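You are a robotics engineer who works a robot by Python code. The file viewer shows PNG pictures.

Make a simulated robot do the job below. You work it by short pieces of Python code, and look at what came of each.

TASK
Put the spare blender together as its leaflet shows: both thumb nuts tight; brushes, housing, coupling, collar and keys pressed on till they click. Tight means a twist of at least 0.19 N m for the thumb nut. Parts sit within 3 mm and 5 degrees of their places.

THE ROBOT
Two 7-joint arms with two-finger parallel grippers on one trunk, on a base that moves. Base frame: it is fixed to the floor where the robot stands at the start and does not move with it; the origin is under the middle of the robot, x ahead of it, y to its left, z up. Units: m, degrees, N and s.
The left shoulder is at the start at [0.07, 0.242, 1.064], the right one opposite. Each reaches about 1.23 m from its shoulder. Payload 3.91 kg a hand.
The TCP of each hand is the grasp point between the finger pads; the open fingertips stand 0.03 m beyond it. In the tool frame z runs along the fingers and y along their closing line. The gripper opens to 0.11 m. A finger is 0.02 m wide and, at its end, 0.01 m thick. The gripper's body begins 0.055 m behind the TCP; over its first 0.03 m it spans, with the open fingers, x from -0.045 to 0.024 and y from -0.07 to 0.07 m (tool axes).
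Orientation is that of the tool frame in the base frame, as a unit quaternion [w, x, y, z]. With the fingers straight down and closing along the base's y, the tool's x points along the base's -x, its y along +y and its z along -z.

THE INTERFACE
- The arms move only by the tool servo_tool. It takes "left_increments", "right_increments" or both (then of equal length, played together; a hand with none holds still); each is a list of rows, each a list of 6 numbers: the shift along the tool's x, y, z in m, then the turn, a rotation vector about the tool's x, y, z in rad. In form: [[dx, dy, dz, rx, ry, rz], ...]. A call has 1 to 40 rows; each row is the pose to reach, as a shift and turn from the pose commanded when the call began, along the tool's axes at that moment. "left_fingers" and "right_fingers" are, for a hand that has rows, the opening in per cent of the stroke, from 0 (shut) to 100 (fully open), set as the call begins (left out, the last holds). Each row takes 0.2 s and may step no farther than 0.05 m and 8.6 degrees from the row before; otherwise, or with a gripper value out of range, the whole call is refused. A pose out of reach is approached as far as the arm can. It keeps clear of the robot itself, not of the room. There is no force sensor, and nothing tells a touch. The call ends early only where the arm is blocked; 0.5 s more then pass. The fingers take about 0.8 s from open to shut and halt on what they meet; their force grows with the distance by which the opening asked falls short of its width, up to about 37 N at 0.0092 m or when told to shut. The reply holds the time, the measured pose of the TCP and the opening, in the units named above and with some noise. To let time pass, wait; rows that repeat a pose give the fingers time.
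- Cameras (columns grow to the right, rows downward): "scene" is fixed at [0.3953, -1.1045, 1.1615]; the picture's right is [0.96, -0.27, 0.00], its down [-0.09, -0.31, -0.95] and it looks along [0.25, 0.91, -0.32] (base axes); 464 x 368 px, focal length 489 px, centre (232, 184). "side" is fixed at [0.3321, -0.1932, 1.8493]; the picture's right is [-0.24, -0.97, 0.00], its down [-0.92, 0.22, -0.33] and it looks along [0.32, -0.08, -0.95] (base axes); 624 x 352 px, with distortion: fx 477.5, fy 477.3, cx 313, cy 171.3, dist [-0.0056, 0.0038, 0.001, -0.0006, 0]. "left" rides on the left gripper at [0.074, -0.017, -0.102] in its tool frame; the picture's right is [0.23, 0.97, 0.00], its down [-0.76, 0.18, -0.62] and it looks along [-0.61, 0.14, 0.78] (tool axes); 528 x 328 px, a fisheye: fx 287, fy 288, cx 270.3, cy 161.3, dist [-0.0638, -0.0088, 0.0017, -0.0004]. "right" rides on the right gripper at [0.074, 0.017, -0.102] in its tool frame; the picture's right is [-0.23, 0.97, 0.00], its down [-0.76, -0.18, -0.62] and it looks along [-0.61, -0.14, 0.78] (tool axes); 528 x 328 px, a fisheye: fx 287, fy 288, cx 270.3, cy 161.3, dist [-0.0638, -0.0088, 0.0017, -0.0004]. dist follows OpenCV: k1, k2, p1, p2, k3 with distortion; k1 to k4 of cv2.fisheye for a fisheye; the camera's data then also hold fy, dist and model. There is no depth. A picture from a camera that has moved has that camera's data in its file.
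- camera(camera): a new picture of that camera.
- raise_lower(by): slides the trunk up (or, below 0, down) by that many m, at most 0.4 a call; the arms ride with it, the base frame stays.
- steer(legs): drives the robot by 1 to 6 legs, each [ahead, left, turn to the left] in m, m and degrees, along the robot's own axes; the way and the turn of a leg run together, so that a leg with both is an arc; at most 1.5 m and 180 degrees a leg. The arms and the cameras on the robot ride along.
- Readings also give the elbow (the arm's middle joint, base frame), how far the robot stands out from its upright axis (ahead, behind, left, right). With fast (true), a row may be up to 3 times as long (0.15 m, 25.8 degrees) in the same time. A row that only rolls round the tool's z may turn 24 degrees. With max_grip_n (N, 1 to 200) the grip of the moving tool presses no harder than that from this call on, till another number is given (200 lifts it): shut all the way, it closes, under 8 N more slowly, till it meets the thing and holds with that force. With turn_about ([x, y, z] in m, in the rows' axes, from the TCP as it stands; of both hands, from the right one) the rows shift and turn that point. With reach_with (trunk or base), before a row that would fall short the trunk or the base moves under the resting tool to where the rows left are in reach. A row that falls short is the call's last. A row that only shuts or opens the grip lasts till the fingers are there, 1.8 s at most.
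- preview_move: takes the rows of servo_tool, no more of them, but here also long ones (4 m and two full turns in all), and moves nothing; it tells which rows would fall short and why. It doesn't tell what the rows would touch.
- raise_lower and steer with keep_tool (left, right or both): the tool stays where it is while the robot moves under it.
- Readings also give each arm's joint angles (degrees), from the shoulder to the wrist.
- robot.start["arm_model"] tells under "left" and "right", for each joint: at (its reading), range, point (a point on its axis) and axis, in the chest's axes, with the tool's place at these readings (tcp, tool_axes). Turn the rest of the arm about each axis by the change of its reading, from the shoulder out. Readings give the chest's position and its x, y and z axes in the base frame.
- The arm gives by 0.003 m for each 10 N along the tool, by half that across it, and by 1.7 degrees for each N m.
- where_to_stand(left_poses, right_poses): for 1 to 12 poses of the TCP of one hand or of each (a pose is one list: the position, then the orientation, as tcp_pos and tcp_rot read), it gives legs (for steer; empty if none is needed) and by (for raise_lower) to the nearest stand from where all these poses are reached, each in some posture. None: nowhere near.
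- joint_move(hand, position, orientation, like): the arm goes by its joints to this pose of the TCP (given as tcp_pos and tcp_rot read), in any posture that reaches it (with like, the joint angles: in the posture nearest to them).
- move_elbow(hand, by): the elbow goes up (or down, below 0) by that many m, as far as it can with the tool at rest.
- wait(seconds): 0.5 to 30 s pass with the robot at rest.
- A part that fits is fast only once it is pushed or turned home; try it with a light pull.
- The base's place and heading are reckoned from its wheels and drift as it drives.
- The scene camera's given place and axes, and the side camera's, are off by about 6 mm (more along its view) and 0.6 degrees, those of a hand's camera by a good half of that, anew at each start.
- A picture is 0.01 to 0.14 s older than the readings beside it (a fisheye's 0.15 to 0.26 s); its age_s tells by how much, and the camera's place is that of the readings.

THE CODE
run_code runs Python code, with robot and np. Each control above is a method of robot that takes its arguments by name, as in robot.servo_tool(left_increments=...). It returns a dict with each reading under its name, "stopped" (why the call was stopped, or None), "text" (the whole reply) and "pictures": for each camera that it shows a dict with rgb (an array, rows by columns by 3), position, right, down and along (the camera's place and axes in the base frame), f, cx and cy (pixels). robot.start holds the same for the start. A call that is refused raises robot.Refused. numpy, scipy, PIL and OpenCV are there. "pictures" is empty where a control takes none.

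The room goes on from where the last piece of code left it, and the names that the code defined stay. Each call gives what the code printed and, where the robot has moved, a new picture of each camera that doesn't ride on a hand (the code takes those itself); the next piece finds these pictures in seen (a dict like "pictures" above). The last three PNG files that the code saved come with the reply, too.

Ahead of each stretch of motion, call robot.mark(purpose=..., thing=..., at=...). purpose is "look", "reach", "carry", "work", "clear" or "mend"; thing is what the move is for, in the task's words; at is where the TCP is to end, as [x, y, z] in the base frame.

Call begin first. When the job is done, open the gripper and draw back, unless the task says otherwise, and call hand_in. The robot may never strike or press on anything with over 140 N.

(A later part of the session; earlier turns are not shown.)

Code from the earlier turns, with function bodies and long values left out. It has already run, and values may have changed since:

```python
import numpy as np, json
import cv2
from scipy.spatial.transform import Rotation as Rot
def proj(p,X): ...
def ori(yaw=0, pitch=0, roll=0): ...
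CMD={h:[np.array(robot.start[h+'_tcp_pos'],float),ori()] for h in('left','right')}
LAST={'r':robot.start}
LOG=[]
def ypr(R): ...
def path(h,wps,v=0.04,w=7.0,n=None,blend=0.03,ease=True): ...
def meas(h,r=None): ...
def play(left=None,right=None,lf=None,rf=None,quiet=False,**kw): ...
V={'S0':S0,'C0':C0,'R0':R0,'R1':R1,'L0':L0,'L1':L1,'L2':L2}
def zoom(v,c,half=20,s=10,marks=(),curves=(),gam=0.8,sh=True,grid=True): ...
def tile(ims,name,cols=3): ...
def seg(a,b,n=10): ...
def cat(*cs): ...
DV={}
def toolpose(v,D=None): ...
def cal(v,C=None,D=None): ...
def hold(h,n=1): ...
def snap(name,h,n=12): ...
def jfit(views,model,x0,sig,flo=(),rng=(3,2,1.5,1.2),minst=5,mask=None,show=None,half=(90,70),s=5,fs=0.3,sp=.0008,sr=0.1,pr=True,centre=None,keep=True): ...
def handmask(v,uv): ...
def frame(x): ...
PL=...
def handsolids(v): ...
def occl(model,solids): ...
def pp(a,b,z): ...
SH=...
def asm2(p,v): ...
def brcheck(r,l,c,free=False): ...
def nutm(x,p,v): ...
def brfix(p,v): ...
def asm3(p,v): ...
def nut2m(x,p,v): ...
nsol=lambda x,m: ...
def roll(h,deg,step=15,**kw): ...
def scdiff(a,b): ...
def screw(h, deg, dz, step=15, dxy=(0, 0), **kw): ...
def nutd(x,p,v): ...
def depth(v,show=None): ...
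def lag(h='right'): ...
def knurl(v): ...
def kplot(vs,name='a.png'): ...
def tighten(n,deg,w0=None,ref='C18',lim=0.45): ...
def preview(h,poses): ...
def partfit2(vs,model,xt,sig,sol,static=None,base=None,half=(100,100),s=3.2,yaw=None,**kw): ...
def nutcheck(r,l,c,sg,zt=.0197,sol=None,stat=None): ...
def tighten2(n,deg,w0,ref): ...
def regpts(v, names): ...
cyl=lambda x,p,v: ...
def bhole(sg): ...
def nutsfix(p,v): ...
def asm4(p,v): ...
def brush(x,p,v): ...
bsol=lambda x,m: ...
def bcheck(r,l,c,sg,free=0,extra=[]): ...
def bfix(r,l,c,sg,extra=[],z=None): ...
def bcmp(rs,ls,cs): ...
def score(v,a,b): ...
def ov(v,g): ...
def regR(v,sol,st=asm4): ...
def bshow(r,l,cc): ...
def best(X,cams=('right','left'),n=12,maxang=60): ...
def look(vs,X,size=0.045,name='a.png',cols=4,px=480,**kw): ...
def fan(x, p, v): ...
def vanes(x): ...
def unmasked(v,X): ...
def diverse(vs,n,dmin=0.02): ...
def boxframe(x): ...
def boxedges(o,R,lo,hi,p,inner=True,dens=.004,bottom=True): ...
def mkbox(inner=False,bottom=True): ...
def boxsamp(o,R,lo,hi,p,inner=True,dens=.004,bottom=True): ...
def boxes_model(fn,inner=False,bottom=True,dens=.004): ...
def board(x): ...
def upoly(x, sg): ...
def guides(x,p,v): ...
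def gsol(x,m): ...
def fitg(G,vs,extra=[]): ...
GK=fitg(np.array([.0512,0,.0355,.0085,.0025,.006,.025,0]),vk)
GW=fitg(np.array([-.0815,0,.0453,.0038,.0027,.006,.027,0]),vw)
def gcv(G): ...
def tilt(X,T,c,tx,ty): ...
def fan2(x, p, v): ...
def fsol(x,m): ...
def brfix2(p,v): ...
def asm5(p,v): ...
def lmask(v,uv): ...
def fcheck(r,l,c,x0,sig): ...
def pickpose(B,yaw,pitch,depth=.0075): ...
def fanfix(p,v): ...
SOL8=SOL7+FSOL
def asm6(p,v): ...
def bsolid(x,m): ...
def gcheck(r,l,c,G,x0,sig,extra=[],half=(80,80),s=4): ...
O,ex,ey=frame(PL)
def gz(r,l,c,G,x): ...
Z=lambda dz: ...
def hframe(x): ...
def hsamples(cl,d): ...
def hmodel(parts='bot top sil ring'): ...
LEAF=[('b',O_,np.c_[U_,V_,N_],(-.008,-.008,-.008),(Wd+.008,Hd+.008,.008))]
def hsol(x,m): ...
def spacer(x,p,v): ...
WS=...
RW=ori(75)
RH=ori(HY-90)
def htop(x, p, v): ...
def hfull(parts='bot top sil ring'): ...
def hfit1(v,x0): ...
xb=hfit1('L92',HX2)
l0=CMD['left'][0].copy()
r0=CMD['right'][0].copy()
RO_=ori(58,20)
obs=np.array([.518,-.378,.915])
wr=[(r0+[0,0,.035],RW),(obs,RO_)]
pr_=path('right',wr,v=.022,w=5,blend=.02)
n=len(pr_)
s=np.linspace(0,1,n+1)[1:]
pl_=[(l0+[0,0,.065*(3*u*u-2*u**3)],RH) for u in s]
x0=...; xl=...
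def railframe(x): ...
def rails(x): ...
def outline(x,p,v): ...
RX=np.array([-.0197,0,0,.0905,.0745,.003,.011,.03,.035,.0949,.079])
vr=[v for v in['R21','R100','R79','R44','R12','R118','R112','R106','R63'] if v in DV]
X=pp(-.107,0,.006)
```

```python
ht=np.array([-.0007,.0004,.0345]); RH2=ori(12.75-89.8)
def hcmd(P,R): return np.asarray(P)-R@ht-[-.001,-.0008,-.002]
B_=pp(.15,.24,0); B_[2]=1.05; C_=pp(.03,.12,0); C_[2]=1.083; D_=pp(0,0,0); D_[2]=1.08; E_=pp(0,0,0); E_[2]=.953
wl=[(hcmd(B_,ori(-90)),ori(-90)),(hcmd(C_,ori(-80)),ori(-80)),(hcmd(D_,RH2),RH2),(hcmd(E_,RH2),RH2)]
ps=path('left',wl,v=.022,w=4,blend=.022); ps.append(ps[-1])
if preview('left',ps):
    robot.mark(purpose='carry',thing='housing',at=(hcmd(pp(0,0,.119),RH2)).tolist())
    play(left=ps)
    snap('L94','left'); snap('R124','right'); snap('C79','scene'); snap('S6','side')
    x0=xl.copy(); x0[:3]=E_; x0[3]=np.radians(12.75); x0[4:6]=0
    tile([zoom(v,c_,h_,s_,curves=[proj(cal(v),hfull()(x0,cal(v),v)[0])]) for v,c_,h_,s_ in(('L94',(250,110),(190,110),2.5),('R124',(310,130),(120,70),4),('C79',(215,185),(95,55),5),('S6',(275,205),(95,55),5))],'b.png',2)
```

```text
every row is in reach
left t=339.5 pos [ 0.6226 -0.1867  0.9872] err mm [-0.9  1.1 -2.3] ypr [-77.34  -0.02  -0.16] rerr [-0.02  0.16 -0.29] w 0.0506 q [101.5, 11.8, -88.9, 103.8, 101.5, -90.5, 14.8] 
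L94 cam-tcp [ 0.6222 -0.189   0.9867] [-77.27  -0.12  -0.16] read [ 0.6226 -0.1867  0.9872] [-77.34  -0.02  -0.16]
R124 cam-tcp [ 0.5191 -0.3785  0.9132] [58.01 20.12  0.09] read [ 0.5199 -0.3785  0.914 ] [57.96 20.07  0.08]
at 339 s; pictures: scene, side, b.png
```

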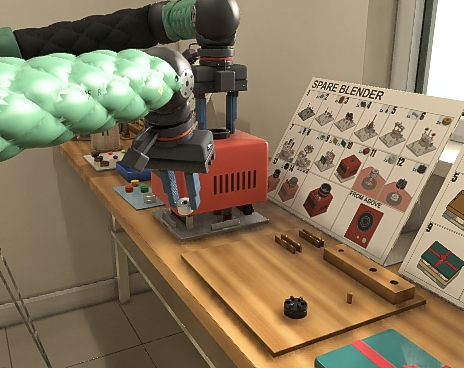

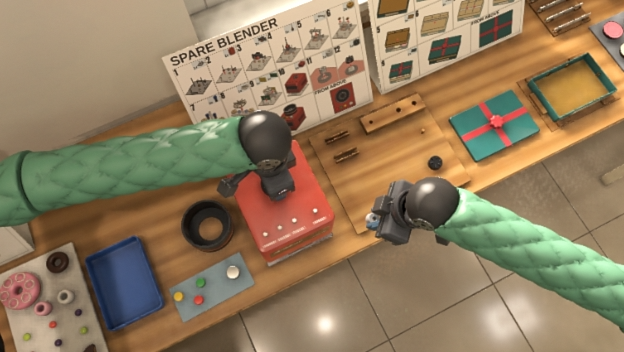

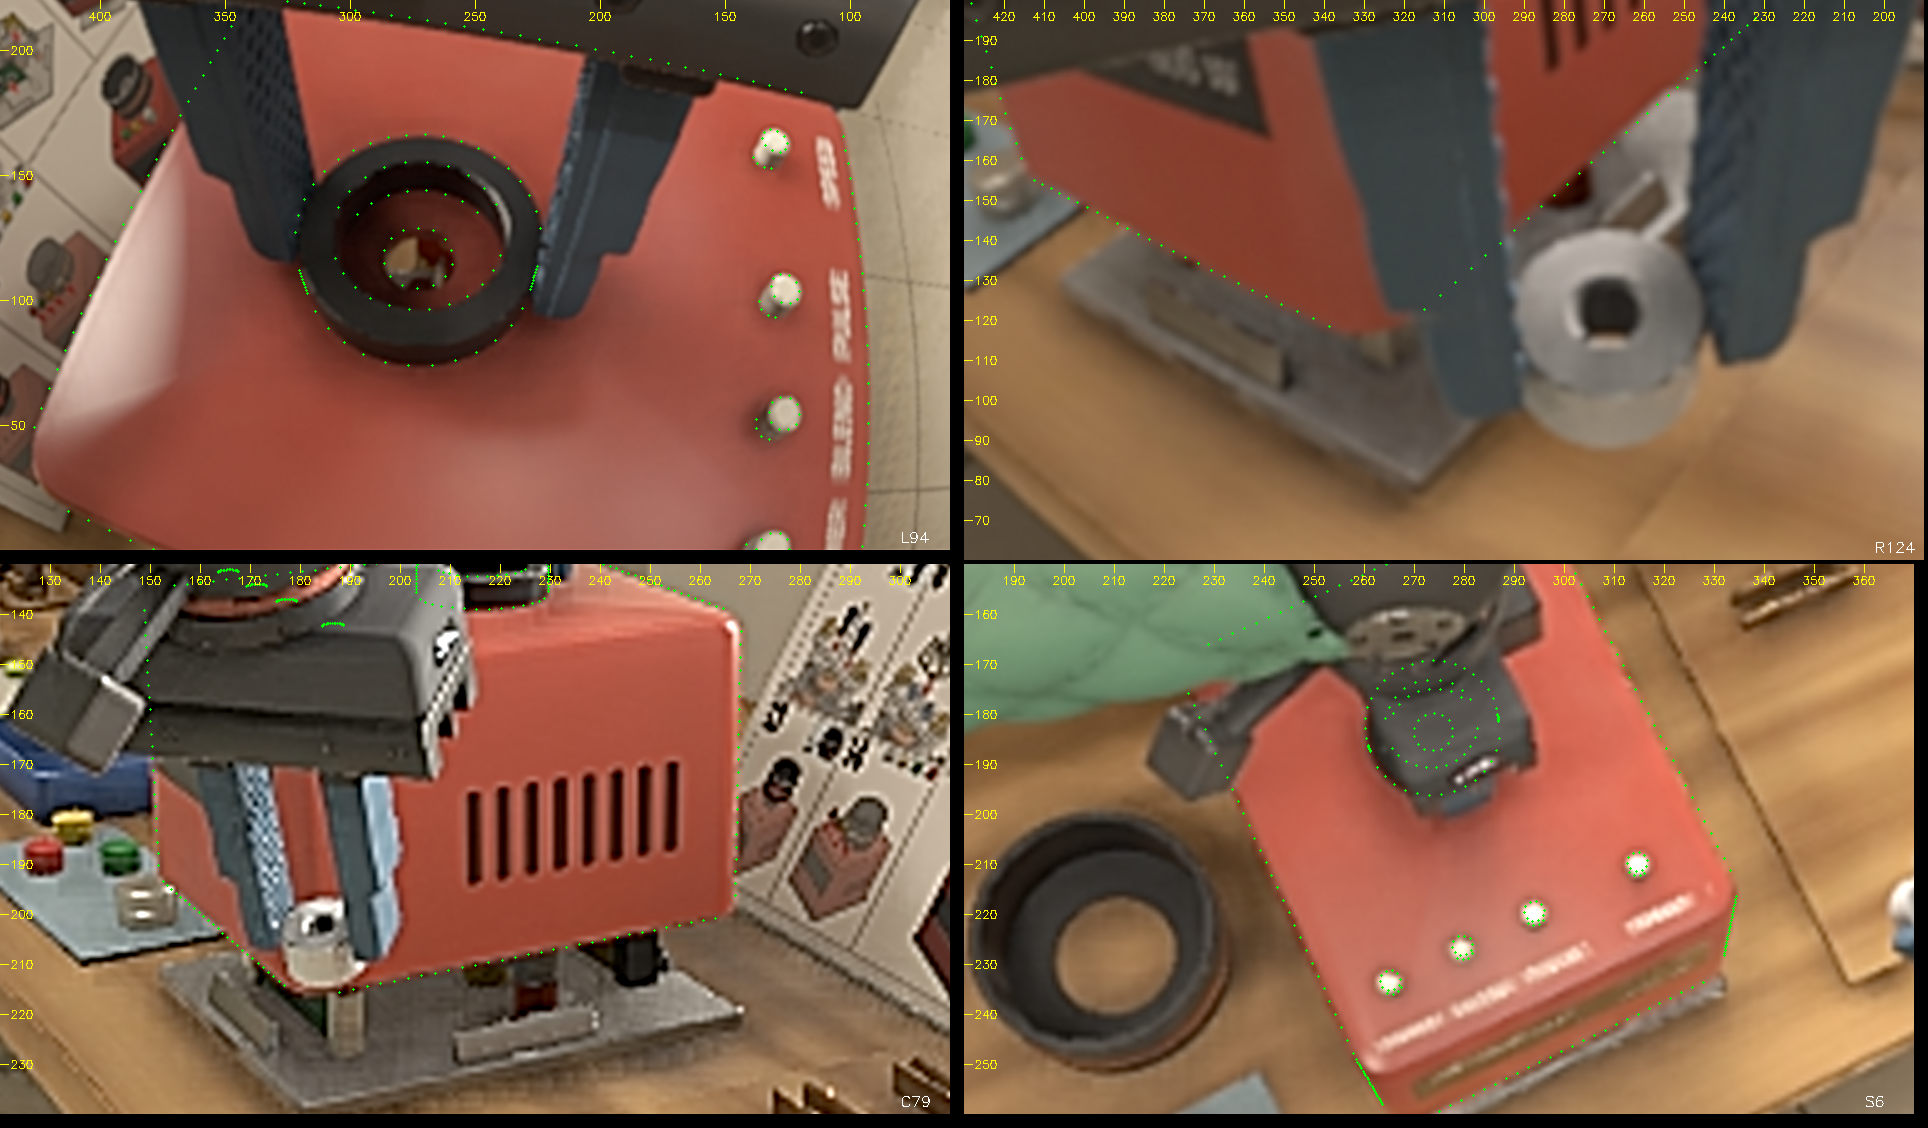

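```python
def fullhand(v):
    t,R=toolpose(v); sg=1 if V[v]['cam']=='right' else -1
    return handsolids(v)+[('b',t,R,(-.06,-.08,-.34),(.06,.08,-.08)),('b',t,R,(.02,sg*.017-.03,-.16),(.115,sg*.017+.03,-.08))]
def plstat(p,v):
    return cat(outline(RX,p,v),guides(GW,p,v),guides(GK,p,v))
def hcheck(l,r,c,s,x0,held=[]):
    for v in(l,r): DV.pop(v,None)
    hl,hr=fullhand(l),fullhand(r)+held
    arm=[('b',toolpose(l)[0],np.eye(3),(-.6,-.03,.17),(.07,.5,.36))]
    sol={l:handsolids(l)+hr,r:handsolids(r)+held+hl,c:hl+hr,s:hl+hr+arm}
    x=x0.copy()
    for rg in((3,2.5,2),(1.5,1.2,1.2)):
        m1={v:occl(hfull(),sol[v]+LEAF+SOL8[:1]) for v in sol}; m2={v:occl(lambda x,p,v:plstat(p,v),sol[v]+hsol(x,.002)+SOL8) for v in sol}
        x=jfit([l,r,c,s],lambda x,p,v:cat(m1[v](x,p,v),m2[v](x,p,v)),x,[.002,.002,.002,.02,.01,.01]+[0]*18,flo=[l,r],mask=handmask,rng=rg,minst=4,pr=rg[0]<2)
    o,R=hframe(x); O,ex,ey=frame(PL); f,b,hw,H=x[6:10]
    bc=o+R@[(b-f)/2,0,-H]-pp(-.0197,0,0)
    print("bottom centre X' %.2f Y' %.2f gap %.2f | top X' %.2f Y' %.2f z %.4f | yaw %.2f tilt"%(bc@ex*1e3,bc@ey*1e3,bc[2]*1e3,(o-O)@ex*1e3,(o-O)@ey*1e3,o[2],np.degrees(x[3])),np.degrees(x[4:6]).round(2))
    t,Rt=toolpose(l); print('in tool',Rt.T@(o-t))
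    ims=[]
    for v,c_,h_,s_ in((l,(250,110),(190,110),2.5),(r,(310,130),(120,70),4),(c,(215,190),(95,55),5),(s,(275,205),(95,55),5)):
        p=cal(v); ims.append(zoom(v,c_,h_,s_,curves=[proj(p,m1[v](x,p,v)[0]),proj(p,m2[v](x,p,v)[0])]))
    tile(ims,'b.png',2); return x
def heldsp(r):
    t,R=toolpose(r); return [('b',t,R,(-.014,-.014,.024),(.014,.014,.043))]
xh=hcheck('L94','R124','C79','S6',x0,heldsp('R124'))
```

```text
fit [0.62323, -0.18882, 0.95296, 0.21783, 0.00737, 0.00028, 0.11488, 0.0749, 0.07989, 0.11994, 0.01287, 0.02575, 0.01798, 0.01104, 0.0072, 0.00765, -0.08382, 0.05607, 0.02616, -0.00382, -0.04754, 0.0038, 0.00716, 0.00701] sd [0.2, 0.24, 0.18, 1.81, 1.87, 2.18] [('L94', 153, 0.16), ('R124', 71, 0.14), ('C79', 195, 0.3), ('S6', 60, 0.22)]
   L94 tcp [ 0.6226 -0.1883  0.9873] [-77.32  -0.07  -0.21] sd [0.22 0.25 0.21] -cam [0.4 0.7 0.6] -read [ 0.  -1.6  0.1] -cmd [-0.9 -0.5 -2.2]
   R124 tcp [ 0.5191 -0.3787  0.9133] [57.96 20.09  0.13] sd [0.38 0.6  0.54] -cam [-0.  -0.2  0.2] -read [-0.8 -0.2 -0.7] -cmd [ 1.1 -0.7 -1.7]
bottom centre X' -0.93 Y' 0.52 gap 42.04 | top X' 0.23 Y' 0.32 z 0.9530 | yaw 12.48 tilt [0.42 0.02]
in tool [-0.0007  0.0006  0.0344]
at 339 s; pictures: b.png
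```

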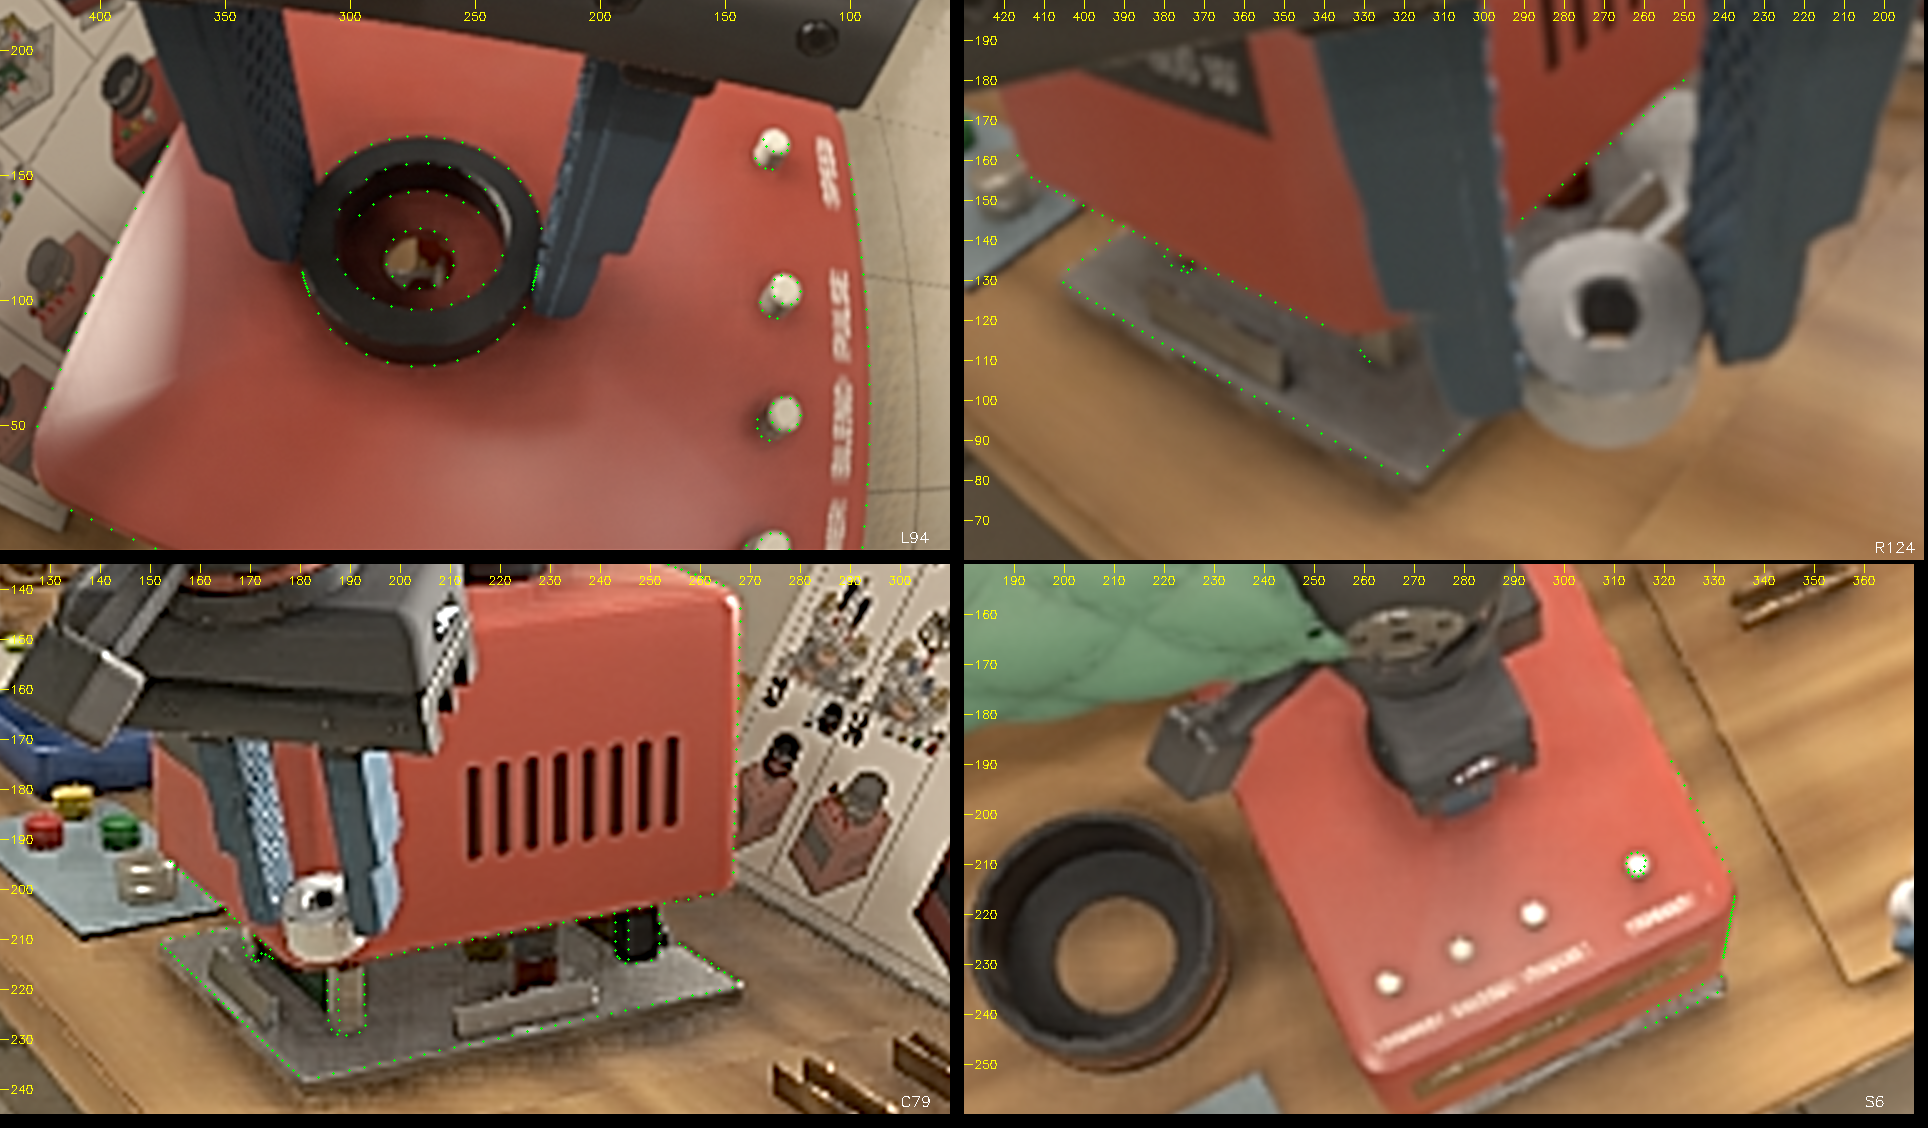

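```python
RH3=Rot.from_rotvec(np.radians([0,-.3,.25])).as_matrix()@RH2
l1=CMD['left'][0]-.0004*ey-.0002*ex; ZL=lambda dz:(l1+[0,0,dz],RH3)
robot.mark(purpose='carry',thing='housing',at=ZL(-.042)[0].tolist())
play(left=[ZL(z) for z in(-.003,-.009,-.016,-.023,-.029,-.034,-.037,-.038,-.038)])
snap('L95','left'); snap('R125','right'); snap('C80','scene'); snap('S7','side')
x0=xh.copy(); x0[2]-=.038
xh=hcheck('L95','R125','C80','S7',x0,heldsp('R125'))
```

```text
left t=341.3 pos [ 0.6223 -0.1878  0.9482] err mm [-1.1  0.4 -3.3] ypr [-76.93  -0.14   0.18] rerr [ 0.18  0.16 -0.13] w 0.0506 q [99.3, 11.8, -91.0, 104.6, 98.4, -88.4, 15.8] 
L95 cam-tcp [ 0.6233 -0.1895  0.9487] [-76.83   0.13   0.06] read [ 0.6223 -0.1878  0.9482] [-76.93  -0.14   0.18]
R125 cam-tcp [ 0.5191 -0.3785  0.9131] [58.01 20.11  0.09] read [ 0.5198 -0.3785  0.914 ] [57.96 20.07  0.08]
fit [0.62322, -0.18901, 0.91522, 0.22596, 0.00185, 0.00085, 0.11488, 0.0749, 0.07989, 0.11994, 0.01287, 0.02575, 0.01798, 0.01104, 0.0072, 0.00765, -0.08382, 0.05607, 0.02616, -0.00382, -0.04754, 0.0038, 0.00716, 0.00701] sd [0.21, 0.23, 0.19, 1.85, 1.88, 2.34] [('L95', 150, 0.14), ('R125', 38, 0.09), ('C80', 160, 0.23), ('S7', 54, 0.18)]
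   L95 tcp [ 0.6224 -0.1884  0.9497] [-76.88  -0.01   0.1 ] sd [0.23 0.24 0.22] -cam [-0.8  1.   1. ] -read [ 0.1 -0.6  1.5] -cmd [-1.  -0.2 -1.8]
   R125 tcp [ 0.5183 -0.3786  0.9134] [58.06 20.07  0.1 ] sd [0.44 0.71 0.59] -cam [-0.8 -0.   0.2] -read [-1.5 -0.1 -0.6] -cmd [ 0.3 -0.6 -1.6]
bottom centre X' -0.35 Y' -0.04 gap 4.19 | top X' 0.18 Y' 0.13 z 0.9152 | yaw 12.95 tilt [0.11 0.05]
in tool [-0.0007  0.0006  0.0345]
at 341 s; pictures: scene, side, b.png
```

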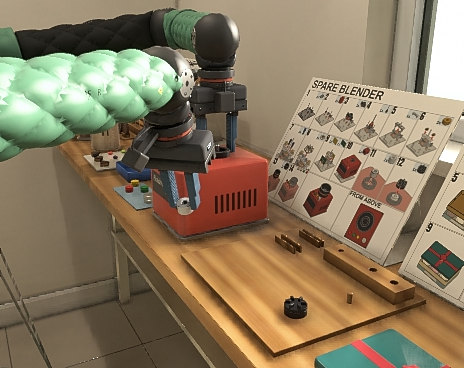

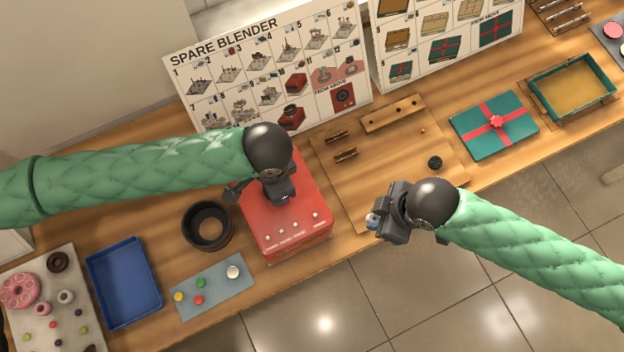

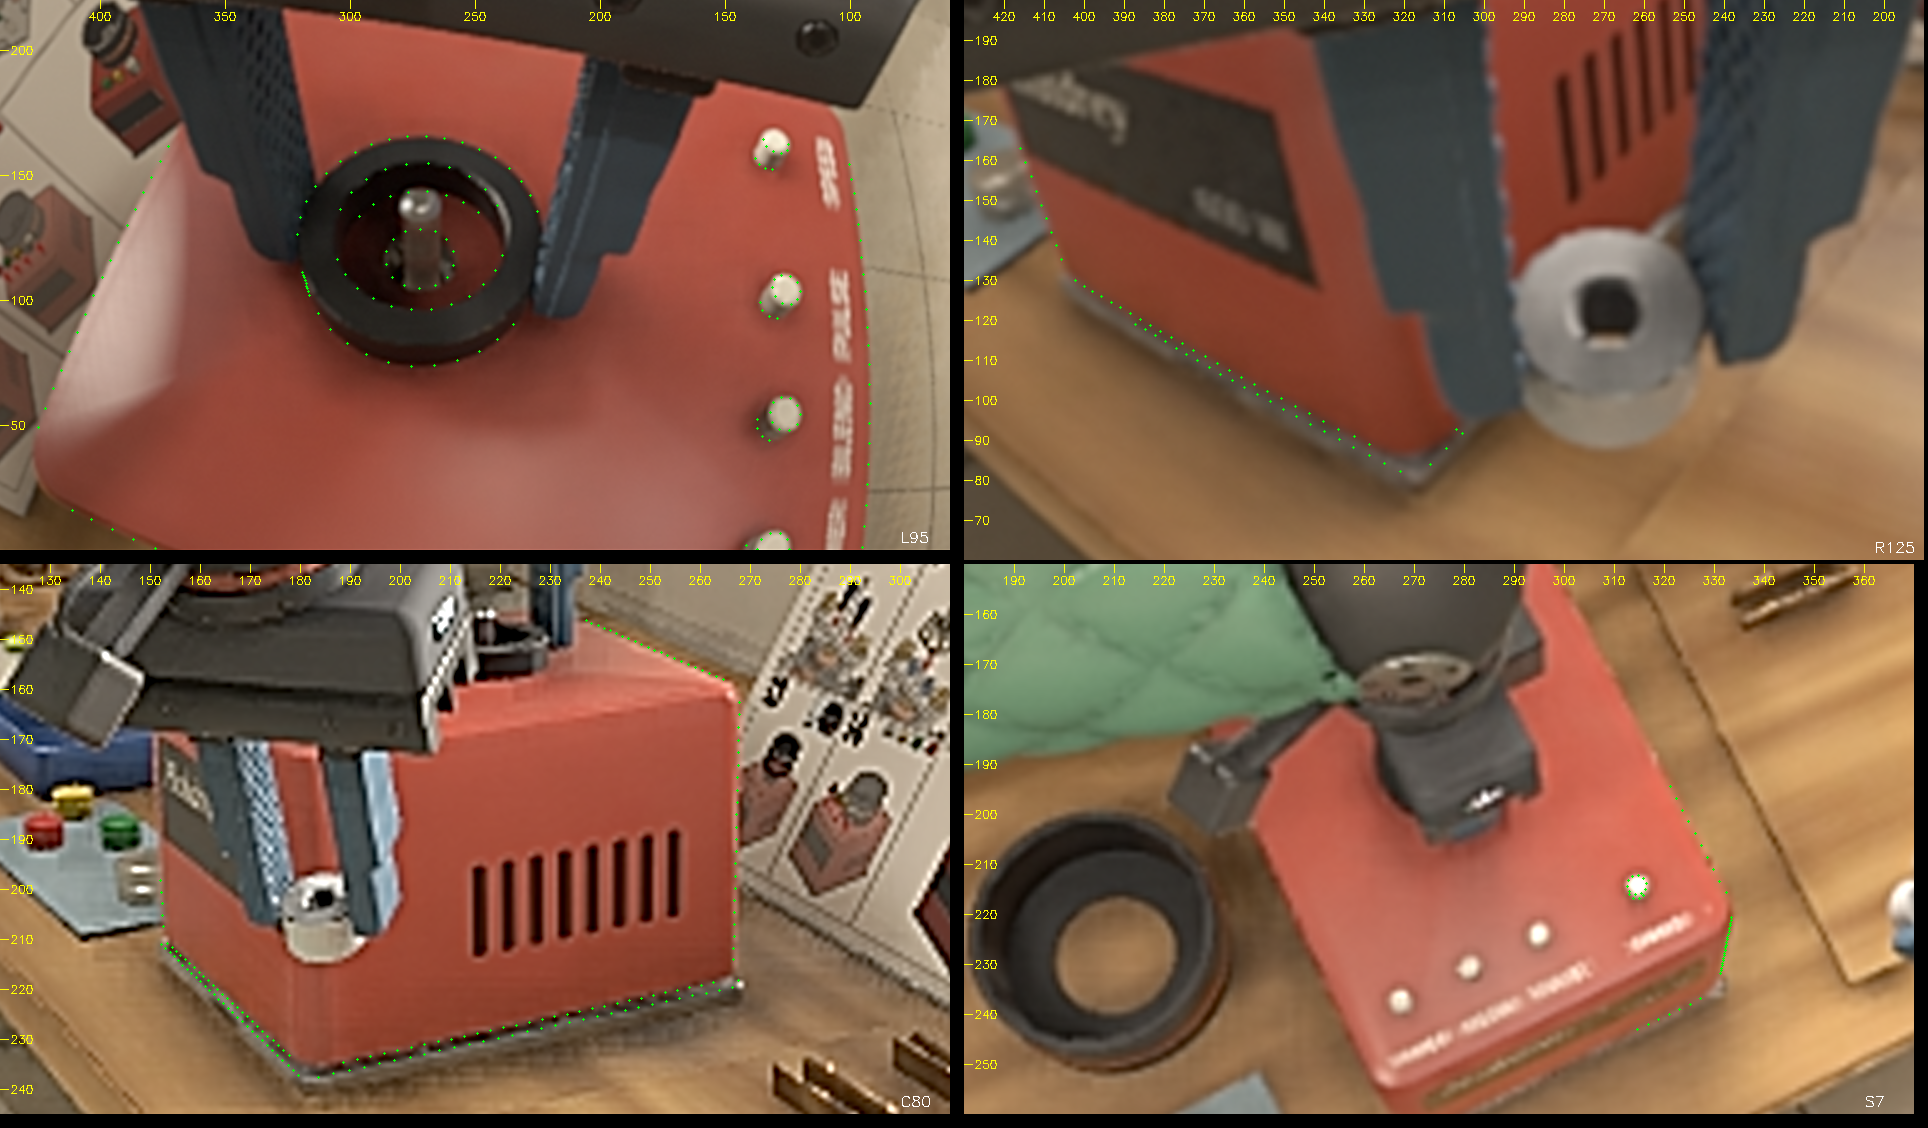

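```python
robot.mark(purpose='work',thing='housing',at=ZL(-.054)[0].tolist())
play(left=[ZL(z) for z in(-.0405,-.0428,-.0432)])
snap('L96','left'); snap('R126','right'); snap('C81','scene'); snap('S8','side')
x0=xh.copy(); x0[2]-=.004
xh1=hcheck('L96','R126','C81','S8',x0,heldsp('R126'))
play(left=[ZL(z) for z in(-.046,-.0495,-.0525,-.0535,-.0535)])
snap('L97','left'); snap('R127','right'); snap('C82','scene'); snap('S9','side')
xh2=hcheck('L97','R127','C82','S9',xh1,heldsp('R127'))
def shiftv(a,b,box):
    u0,v0,u1,v1=box; A=V[a]['rgb'].astype(np.float32).mean(2); B=V[b]['rgb'].astype(np.float32).mean(2)
    m=np.zeros(A.shape,np.uint8); m[v0:v1,u0:u1]=1; W=np.eye(2,3,dtype=np.float32)
    return cv2.findTransformECC(A,B,W,cv2.MOTION_TRANSLATION,(3,100,1e-6),m,1)[1][:,2]
VENT=(211,184,260,216)
for a,b in(('C80','C81'),('C81','C82')): print(a,b,'vents moved px',shiftv(a,b,VENT),'(1 px = 1.98 mm)')
```

```text
left t=342.0 pos [ 0.6234 -0.1878  0.9464] err mm [-0.   0.4  0.1] ypr [-76.93  -0.05   0.25] rerr [ 0.11  0.07 -0.13] w 0.0506 q [99.1, 11.8, -91.1, 104.6, 98.2, -88.5, 15.9] 
L96 cam-tcp [ 0.6238 -0.1887  0.9464] [-76.79  -0.11   0.16] read [ 0.6234 -0.1878  0.9464] [-76.93  -0.05   0.25]
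R126 cam-tcp [ 0.5189 -0.3783  0.9134] [58.02 20.12  0.07] read [ 0.5197 -0.3784  0.9142] [57.96 20.07  0.08]
fit [0.62329, -0.18916, 0.91188, 0.22832, -0.00093, -0.0017, 0.11488, 0.0749, 0.07989, 0.11994, 0.01287, 0.02575, 0.01798, 0.01104, 0.0072, 0.00765, -0.08382, 0.05607, 0.02616, -0.00382, -0.04754, 0.0038, 0.00716, 0.00701] sd [0.19, 0.22, 0.18, 1.79, 1.88, 2.28] [('L96', 148, 0.15), ('R126', 63, 0.15), ('C81', 162, 0.22), ('S8', 63, 0.18)]
   L96 tcp [ 0.6225 -0.1887  0.9463] [-76.79  -0.1    0.21] sd [0.21 0.24 0.21] -cam [-1.3  0.  -0.1] -read [-0.9 -0.9 -0.1] -cmd [-0.9 -0.4  0. ]
   R126 tcp [ 0.5176 -0.3788  0.9124] [57.99 20.02  0.11] sd [0.41 0.67 0.58] -cam [-1.3 -0.5 -0.9] -read [-2.1 -0.4 -1.8] -cmd [-0.4 -0.8 -2.6]
bottom centre X' 0.08 Y' -0.02 gap 0.79 | top X' 0.21 Y' -0.03 z 0.9119 | yaw 13.08 tilt [-0.05 -0.1 ]
in tool [-0.0007  0.0005  0.0345]
left t=343.1 pos [ 0.6229 -0.1878  0.9464] err mm [-0.5  0.4 10.4] ypr [-76.77   0.18   0.14] rerr [-0.14  0.12  0.03] w 0.0506 q [98.8, 11.9, -91.1, 104.5, 97.9, -88.2, 15.7] 
L97 cam-tcp [ 0.6227 -0.1897  0.9464] [-76.94   0.2    0.22] read [ 0.6229 -0.1878  0.9464] [-76.77   0.18   0.14]
R127 cam-tcp [ 0.5186 -0.3784  0.9131] [58.01 20.13  0.07] read [ 0.5194 -0.3784  0.9139] [57.95 20.22  0.13]
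fit [0.6232, -0.18916, 0.91171, 0.22789, 0.00465, -0.00041, 0.11488, 0.0749, 0.07989, 0.11994, 0.01287, 0.02575, 0.01798, 0.01104, 0.0072, 0.00765, -0.08382, 0.05607, 0.02616, -0.00382, -0.04754, 0.0038, 0.00716, 0.00701] sd [0.18, 0.22, 0.19, 1.8, 1.83, 2.26] [('L97', 154, 0.14), ('R127', 50, 0.14), ('C82', 148, 0.25), ('S9', 58, 0.11)]
   L97 tcp [ 0.6224 -0.1886  0.9461] [-76.85   0.18   0.18] sd [0.2  0.24 0.22] -cam [-0.2  1.1 -0.4] -read [-0.5 -0.8 -0.3] -cmd [-1.  -0.3 10.1]
   R127 tcp [ 0.5173 -0.3788  0.9127] [58.02 20.13  0.13] sd [0.42 0.7  0.58] -cam [-1.3 -0.4 -0.4] -read [-2.1 -0.4 -1.2] -cmd [-0.7 -0.8 -2.3]
bottom centre X' -0.69 Y' 0.00 gap 0.73 | top X' 0.13 Y' -0.01 z 0.9117 | yaw 13.06 tilt [ 0.27 -0.02]
in tool [-0.0006  0.0005  0.0343]
C80 C81 vents moved px [-0.0575  1.2787] (1 px = 1.98 mm)
C81 C82 vents moved px [-0.1369  0.4116] (1 px = 1.98 mm)
at 343 s; pictures: scene, side, b.png
```

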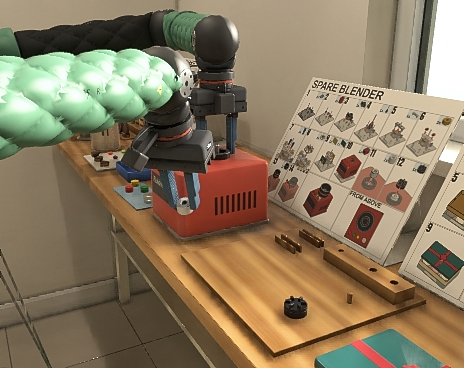

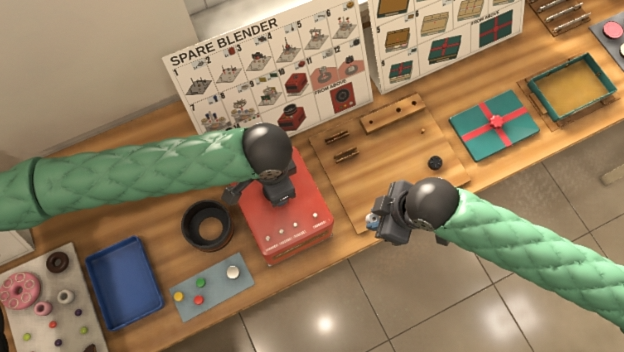

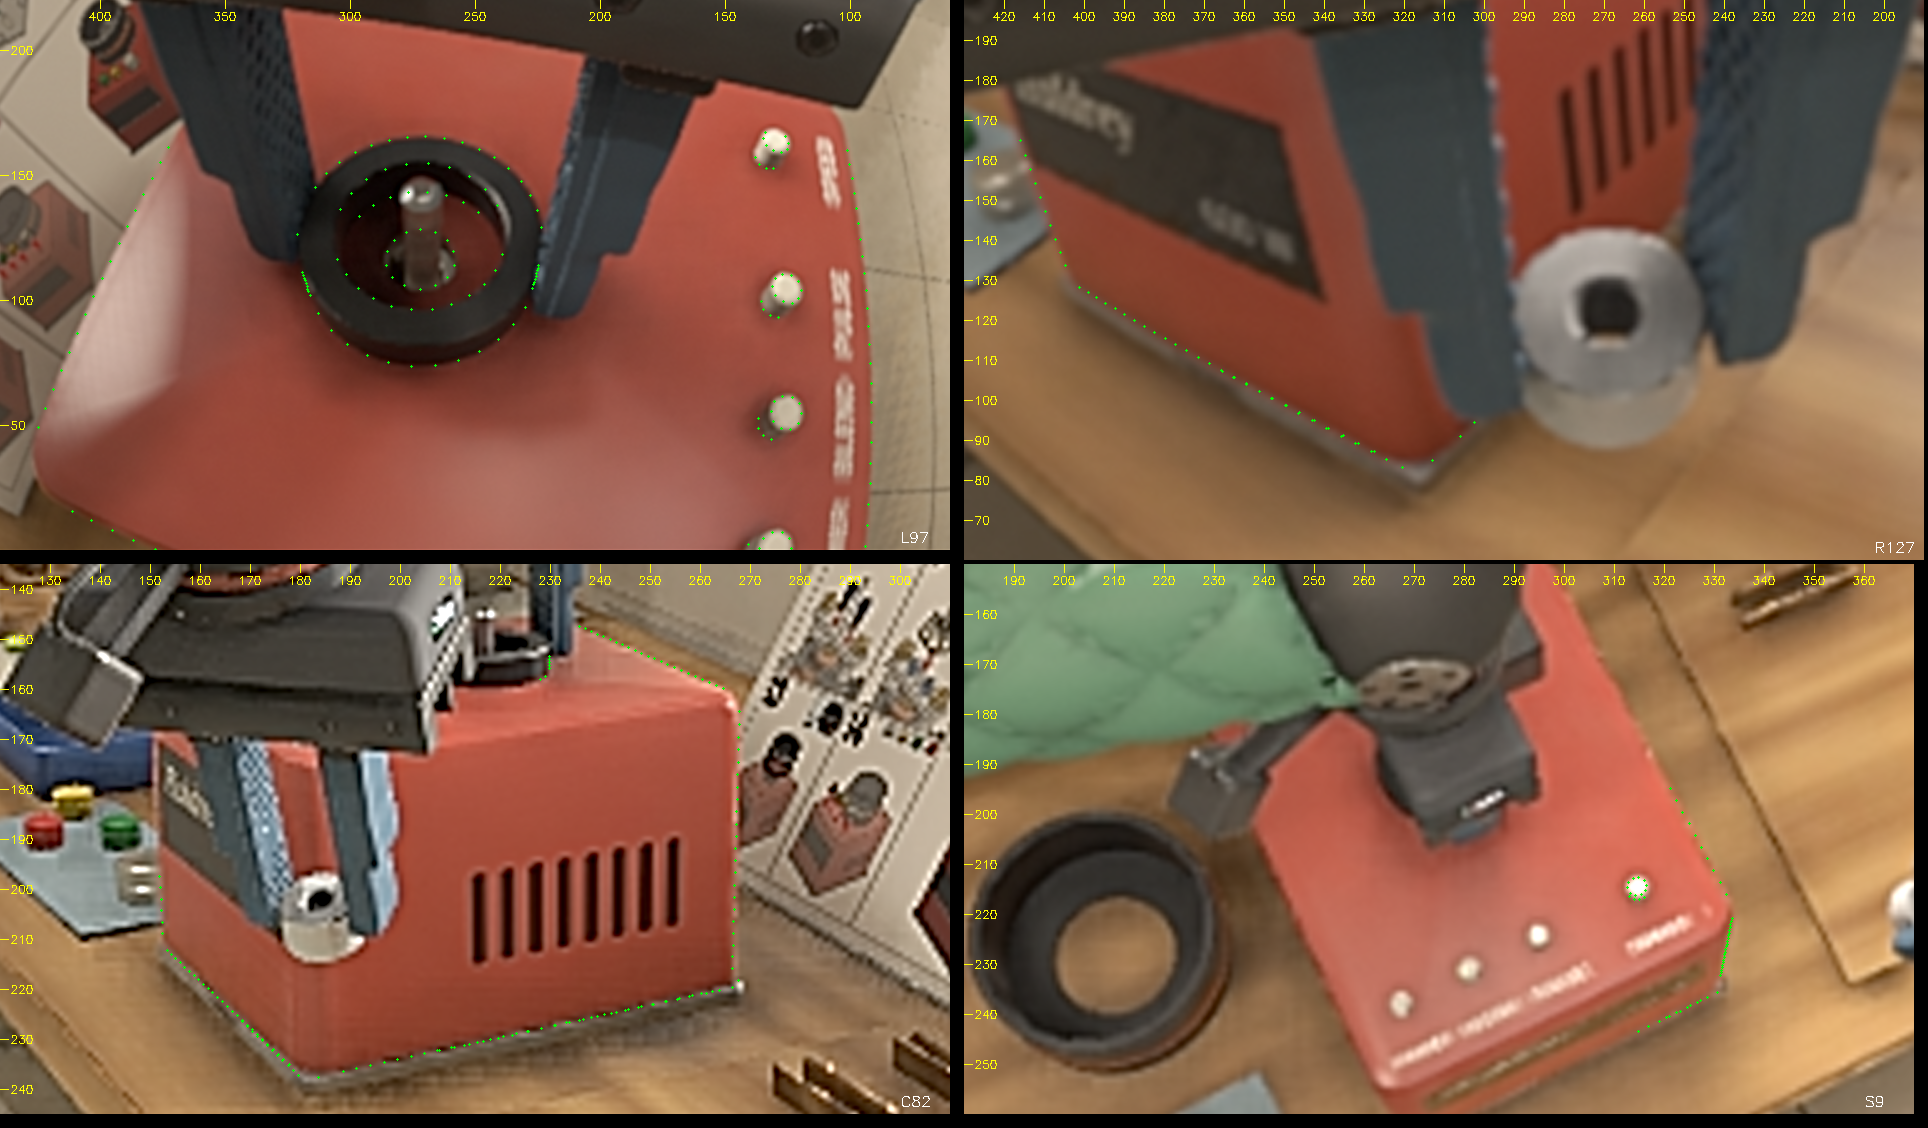

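```python
print(CMD)
print(meas('left'))
print(meas('right'))
print(VENT, l1, xh2, SH, WS)
```

```text
{'left': [array([ 0.6234, -0.1882,  0.936 ]), array([[-0.2283,  0.9736,  0.0052],
       [ 0.9736,  0.2284,  0.    ],
       [-0.0012,  0.0051, -1.    ]])], 'right': [array([ 0.518, -0.378,  0.915]), array([[-0.498 , -0.848 ,  0.1812],
       [-0.7969,  0.5299,  0.29  ],
       [-0.342 ,  0.    , -0.9397]])]}
(array([ 0.6229, -0.1878,  0.9464]), array([[-0.2289,  0.9734,  0.0031],
       [ 0.9734,  0.229 , -0.0025],
       [-0.0031,  0.0025, -1.    ]]))
(array([ 0.5194, -0.3784,  0.9139]), array([[-0.498 , -0.848 ,  0.1815],
       [-0.7954,  0.53  ,  0.2942],
       [-0.3456,  0.0021, -0.9384]]))
(211, 184, 260, 216) [ 0.6234 -0.1882  0.9895] [ 0.6232 -0.1892  0.9117  0.2279  0.0047 -0.0004  0.1149  0.0749  0.0799  0.1199  0.0129  0.0258  0.018   0.011   0.0072  0.0076 -0.0838  0.0561
  0.0262 -0.0038 -0.0475  0.0038  0.0072  0.007 ] [ 0.6229 -0.1898  0.9369 -0.0067  0.0018  0.004 ] [ 0.5819 -0.4866  0.8028  0.0129  0.015   0.0046]
at 343 s; pictures: none, as the robot has not moved
```

```python
for e in [e for e in LOG if e[0]=='left'][-32:]:
    print('%.1f'%e[1],e[2].round(4),((e[4]-e[2])*1e3).round(1),ypr(e[3]).round(1))
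print(LAST['r']['text'][:1500])
```

```text
2.4 [ 0.8119 -0.1986  0.9637] [-2.   1.4  4.5] [11.5 25.   0. ]
6.0 [ 0.5204 -0.0256  0.9314] [-2.1 -0.1 -1.6] [-56.3  40.   -0. ]
329.0 [0.7961 0.1321 0.951 ] [-0.7 -0.1 -1.4] [-95.1  -0.    0. ]
329.8 [0.7977 0.1326 0.9358] [-1.5  0.9 -2.1] [-95.1  -0.    0. ]
331.1 [0.7977 0.1326 0.9358] [-1.1  0.8 -2.2] [-95.1  -0.    0. ]
333.6 [0.7977 0.1326 1.0008] [ 0.6  0.4 -1.2] [-95.1  -0.    0. ]
339.5 [ 0.6235 -0.1878  0.9895] [-0.9  1.1 -2.3] [-77.  -0.   0.]
341.3 [ 0.6234 -0.1882  0.9515] [-1.1  0.4 -3.3] [-76.8   0.1   0.3]
342.0 [ 0.6234 -0.1882  0.9463] [-0.   0.4  0.1] [-76.8   0.1   0.3]
343.1 [ 0.6234 -0.1882  0.936 ] [-0.5  0.4 10.4] [-76.8   0.1   0.3]
time_s: 343.1
left_tcp_pos: [0.6229, -0.1878, 0.9464]
left_tcp_rot: [0.002, 0.621, 0.784, 0.0]
left_grip_width: 0.0506
left_joint angles: [98.8, 11.9, -91.1, 104.5, 97.9, -88.2, 15.7]
left_elbow: [0.6009, 0.3146, 1.1479]
right_tcp_pos: [0.5194, -0.3784, 0.9139]
right_tcp_rot: [0.153, -0.477, 0.861, 0.086]
right_grip_width: 0.0247
right_joint angles: [-28.4, 93.3, 31.4, 137.2, 97.2, -70.0, -9.8]
right_elbow: [0.1208, -0.7811, 1.0959]
left joints allow a turn about the tool's z of: [180.0, -160.0]
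trunk travel left (down, up): [-0.509, 0.431]
robot x, y, heading: [0.0029, -0.0032, -0.1]
stands out: [0.701, 0.27, 0.376, 0.872]
chest position: [0.0059, -0.0045, 1.067]
chest axes: [[1.0, 0.0, -0.0057], [0.0, 1.0, 0.0037], [0.0057, -0.0037, 1.0]]
at 343 s; pictures: none, as the robot has not moved
```

```python
robot.mark(purpose='work',thing='housing',at=ZL(-.036)[0].tolist())
play(left=[ZL(-.047),ZL(-.042)])
play(left=hold('left',3),lf=0.0,max_grip_n=10)
snap('C83','scene'); snap('L98','left')
play(left=[ZL(-.0405),ZL(-.039),ZL(-.0375),ZL(-.036),ZL(-.036)])
snap('C84','scene'); snap('L99','left'); snap('R128','right')
print(shiftv('C82','C83',VENT),shiftv('C82','C84',VENT))
tile([zoom('L98',(264,164),(264,164),1.8),zoom('L99',(264,164),(264,164),1.8)],'a.png',2)
```

```text
left t=343.7 pos [ 0.623  -0.1879  0.9464] err mm [-0.4  0.3 -1.1] ypr [-76.77   0.11   0.23] rerr [-0.05  0.05  0.03] w 0.0506 q [99.2, 11.8, -91.3, 104.7, 98.2, -88.0, 15.8] 
left t=344.4 pos [ 0.623  -0.188   0.9464] err mm [-0.4  0.2 -1.1] ypr [-76.93  -0.07   0.09] rerr [ 0.09  0.23 -0.13] w 0.0506 q [99.2, 11.8, -91.4, 104.6, 98.3, -88.2, 15.8] 
L98 cam-tcp [ 0.6227 -0.1891  0.947 ] [-76.81  -0.12   0.14] read [ 0.623  -0.188   0.9464] [-76.93  -0.07   0.09]
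left t=345.9 pos [ 0.6233 -0.1888  0.9512] err mm [-0.1 -0.6 -2.3] ypr [-76.76  -0.12   0.34] rerr [ 0.2  -0.    0.04] w 0.0506 q [99.5, 11.8, -91.0, 104.7, 98.5, -88.4, 15.9] 
L99 cam-tcp [ 0.6235 -0.1894  0.9512] [-76.85   0.03   0.33] read [ 0.6233 -0.1888  0.9512] [-76.76  -0.12   0.34]
R128 cam-tcp [ 0.5193 -0.3787  0.9131] [58.   20.12  0.1 ] read [ 0.5186 -0.3788  0.9142] [58.05 20.11  0.17]
[ 0.0005 -0.0025] [ 0.0962 -1.6667]
at 346 s; pictures: scene, side, a.png
```

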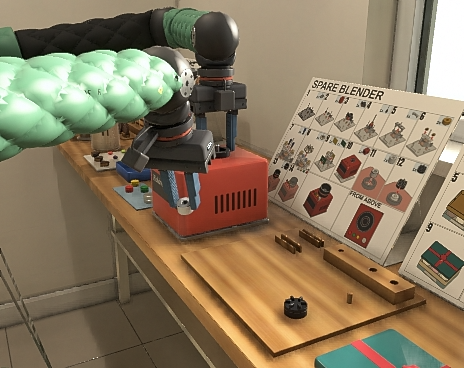

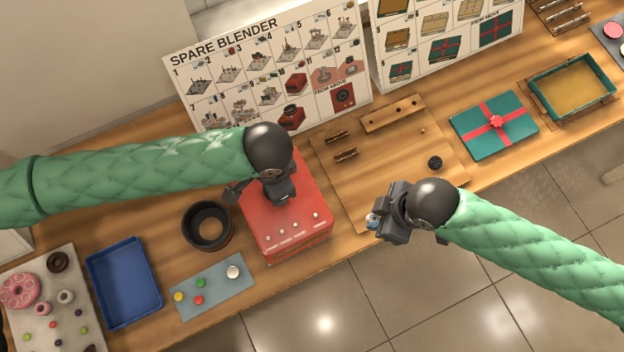

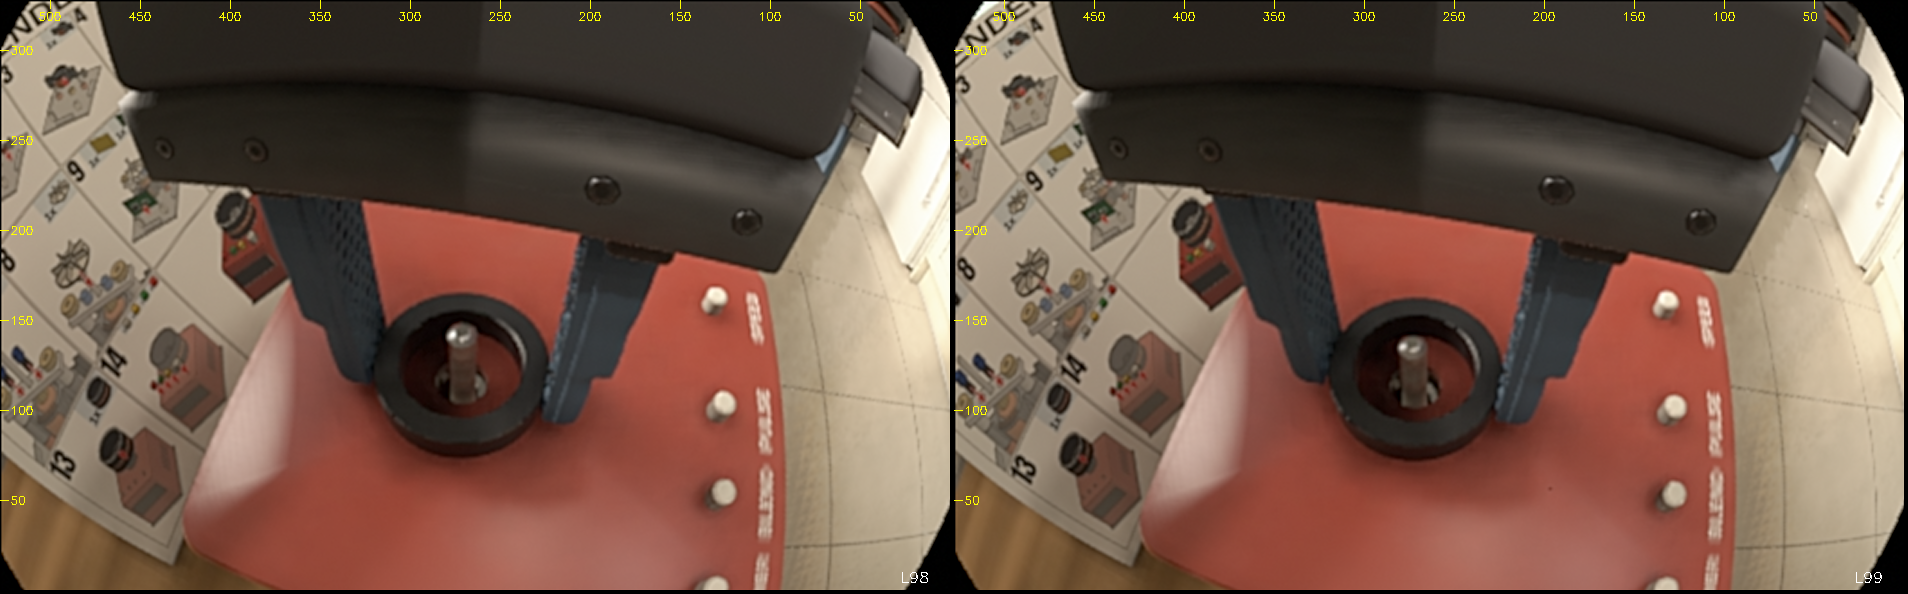

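```python
for c in ['C79','C80','C81','C82','C83','C84']:
    if c in V:
        try: print(c,V[c].get('time_s'),shiftv('C82',c,VENT))
        except Exception as e: print(c,'err')
for l in ['L95','L96','L97','L98','L99']:
    print(l,V[l]['cmd'][0],V[l]['meas'][0],V[l]['w'])
# ring shift in the left camera
RB=(225,85,320,165)
for l in ['L95','L96','L97','L98','L99']:
    try: print(l,shiftv('L98',l,(110,20,170,175)),shiftv('L98',l,(235,70,310,100)))
    except Exception as e: print(l,'err',e)
tile([zoom(c,(215,215),(60,30),8) for c in ['C81','C82','C83','C84']],'a.png',2)
```

```text
C79 None [-1.1071 63.5207]
C80 None [ 0.1878 -1.5942]
C81 None [ 0.1286 -0.3805]
C82 None [0. 0.]
C83 None [ 0.0005 -0.0025]
C84 None [ 0.0962 -1.6667]
L95 [ 0.6234 -0.1882  0.9515] [ 0.6223 -0.1878  0.9482] 0.0506
L96 [ 0.6234 -0.1882  0.9463] [ 0.6234 -0.1878  0.9464] 0.0506
L97 [ 0.6234 -0.1882  0.936 ] [ 0.6229 -0.1878  0.9464] 0.0506
L98 [ 0.6234 -0.1882  0.9475] [ 0.623  -0.188   0.9464] 0.0506
L99 [ 0.6234 -0.1882  0.9535] [ 0.6233 -0.1888  0.9512] 0.0506
L95 [ 0.3537 -0.4119] [-0.2687 -0.006 ]
L96 [ 0.3273 -0.4344] [-0.2032  0.0156]
L97 [ 0.0113 -0.0188] [-0.1204  0.07  ]
L98 [ 0. -0.] [ 0. -0.]
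L99 [ 1.7179 -2.011 ] [-0.2448 -1.3619]
at 346 s; pictures: a.png
```

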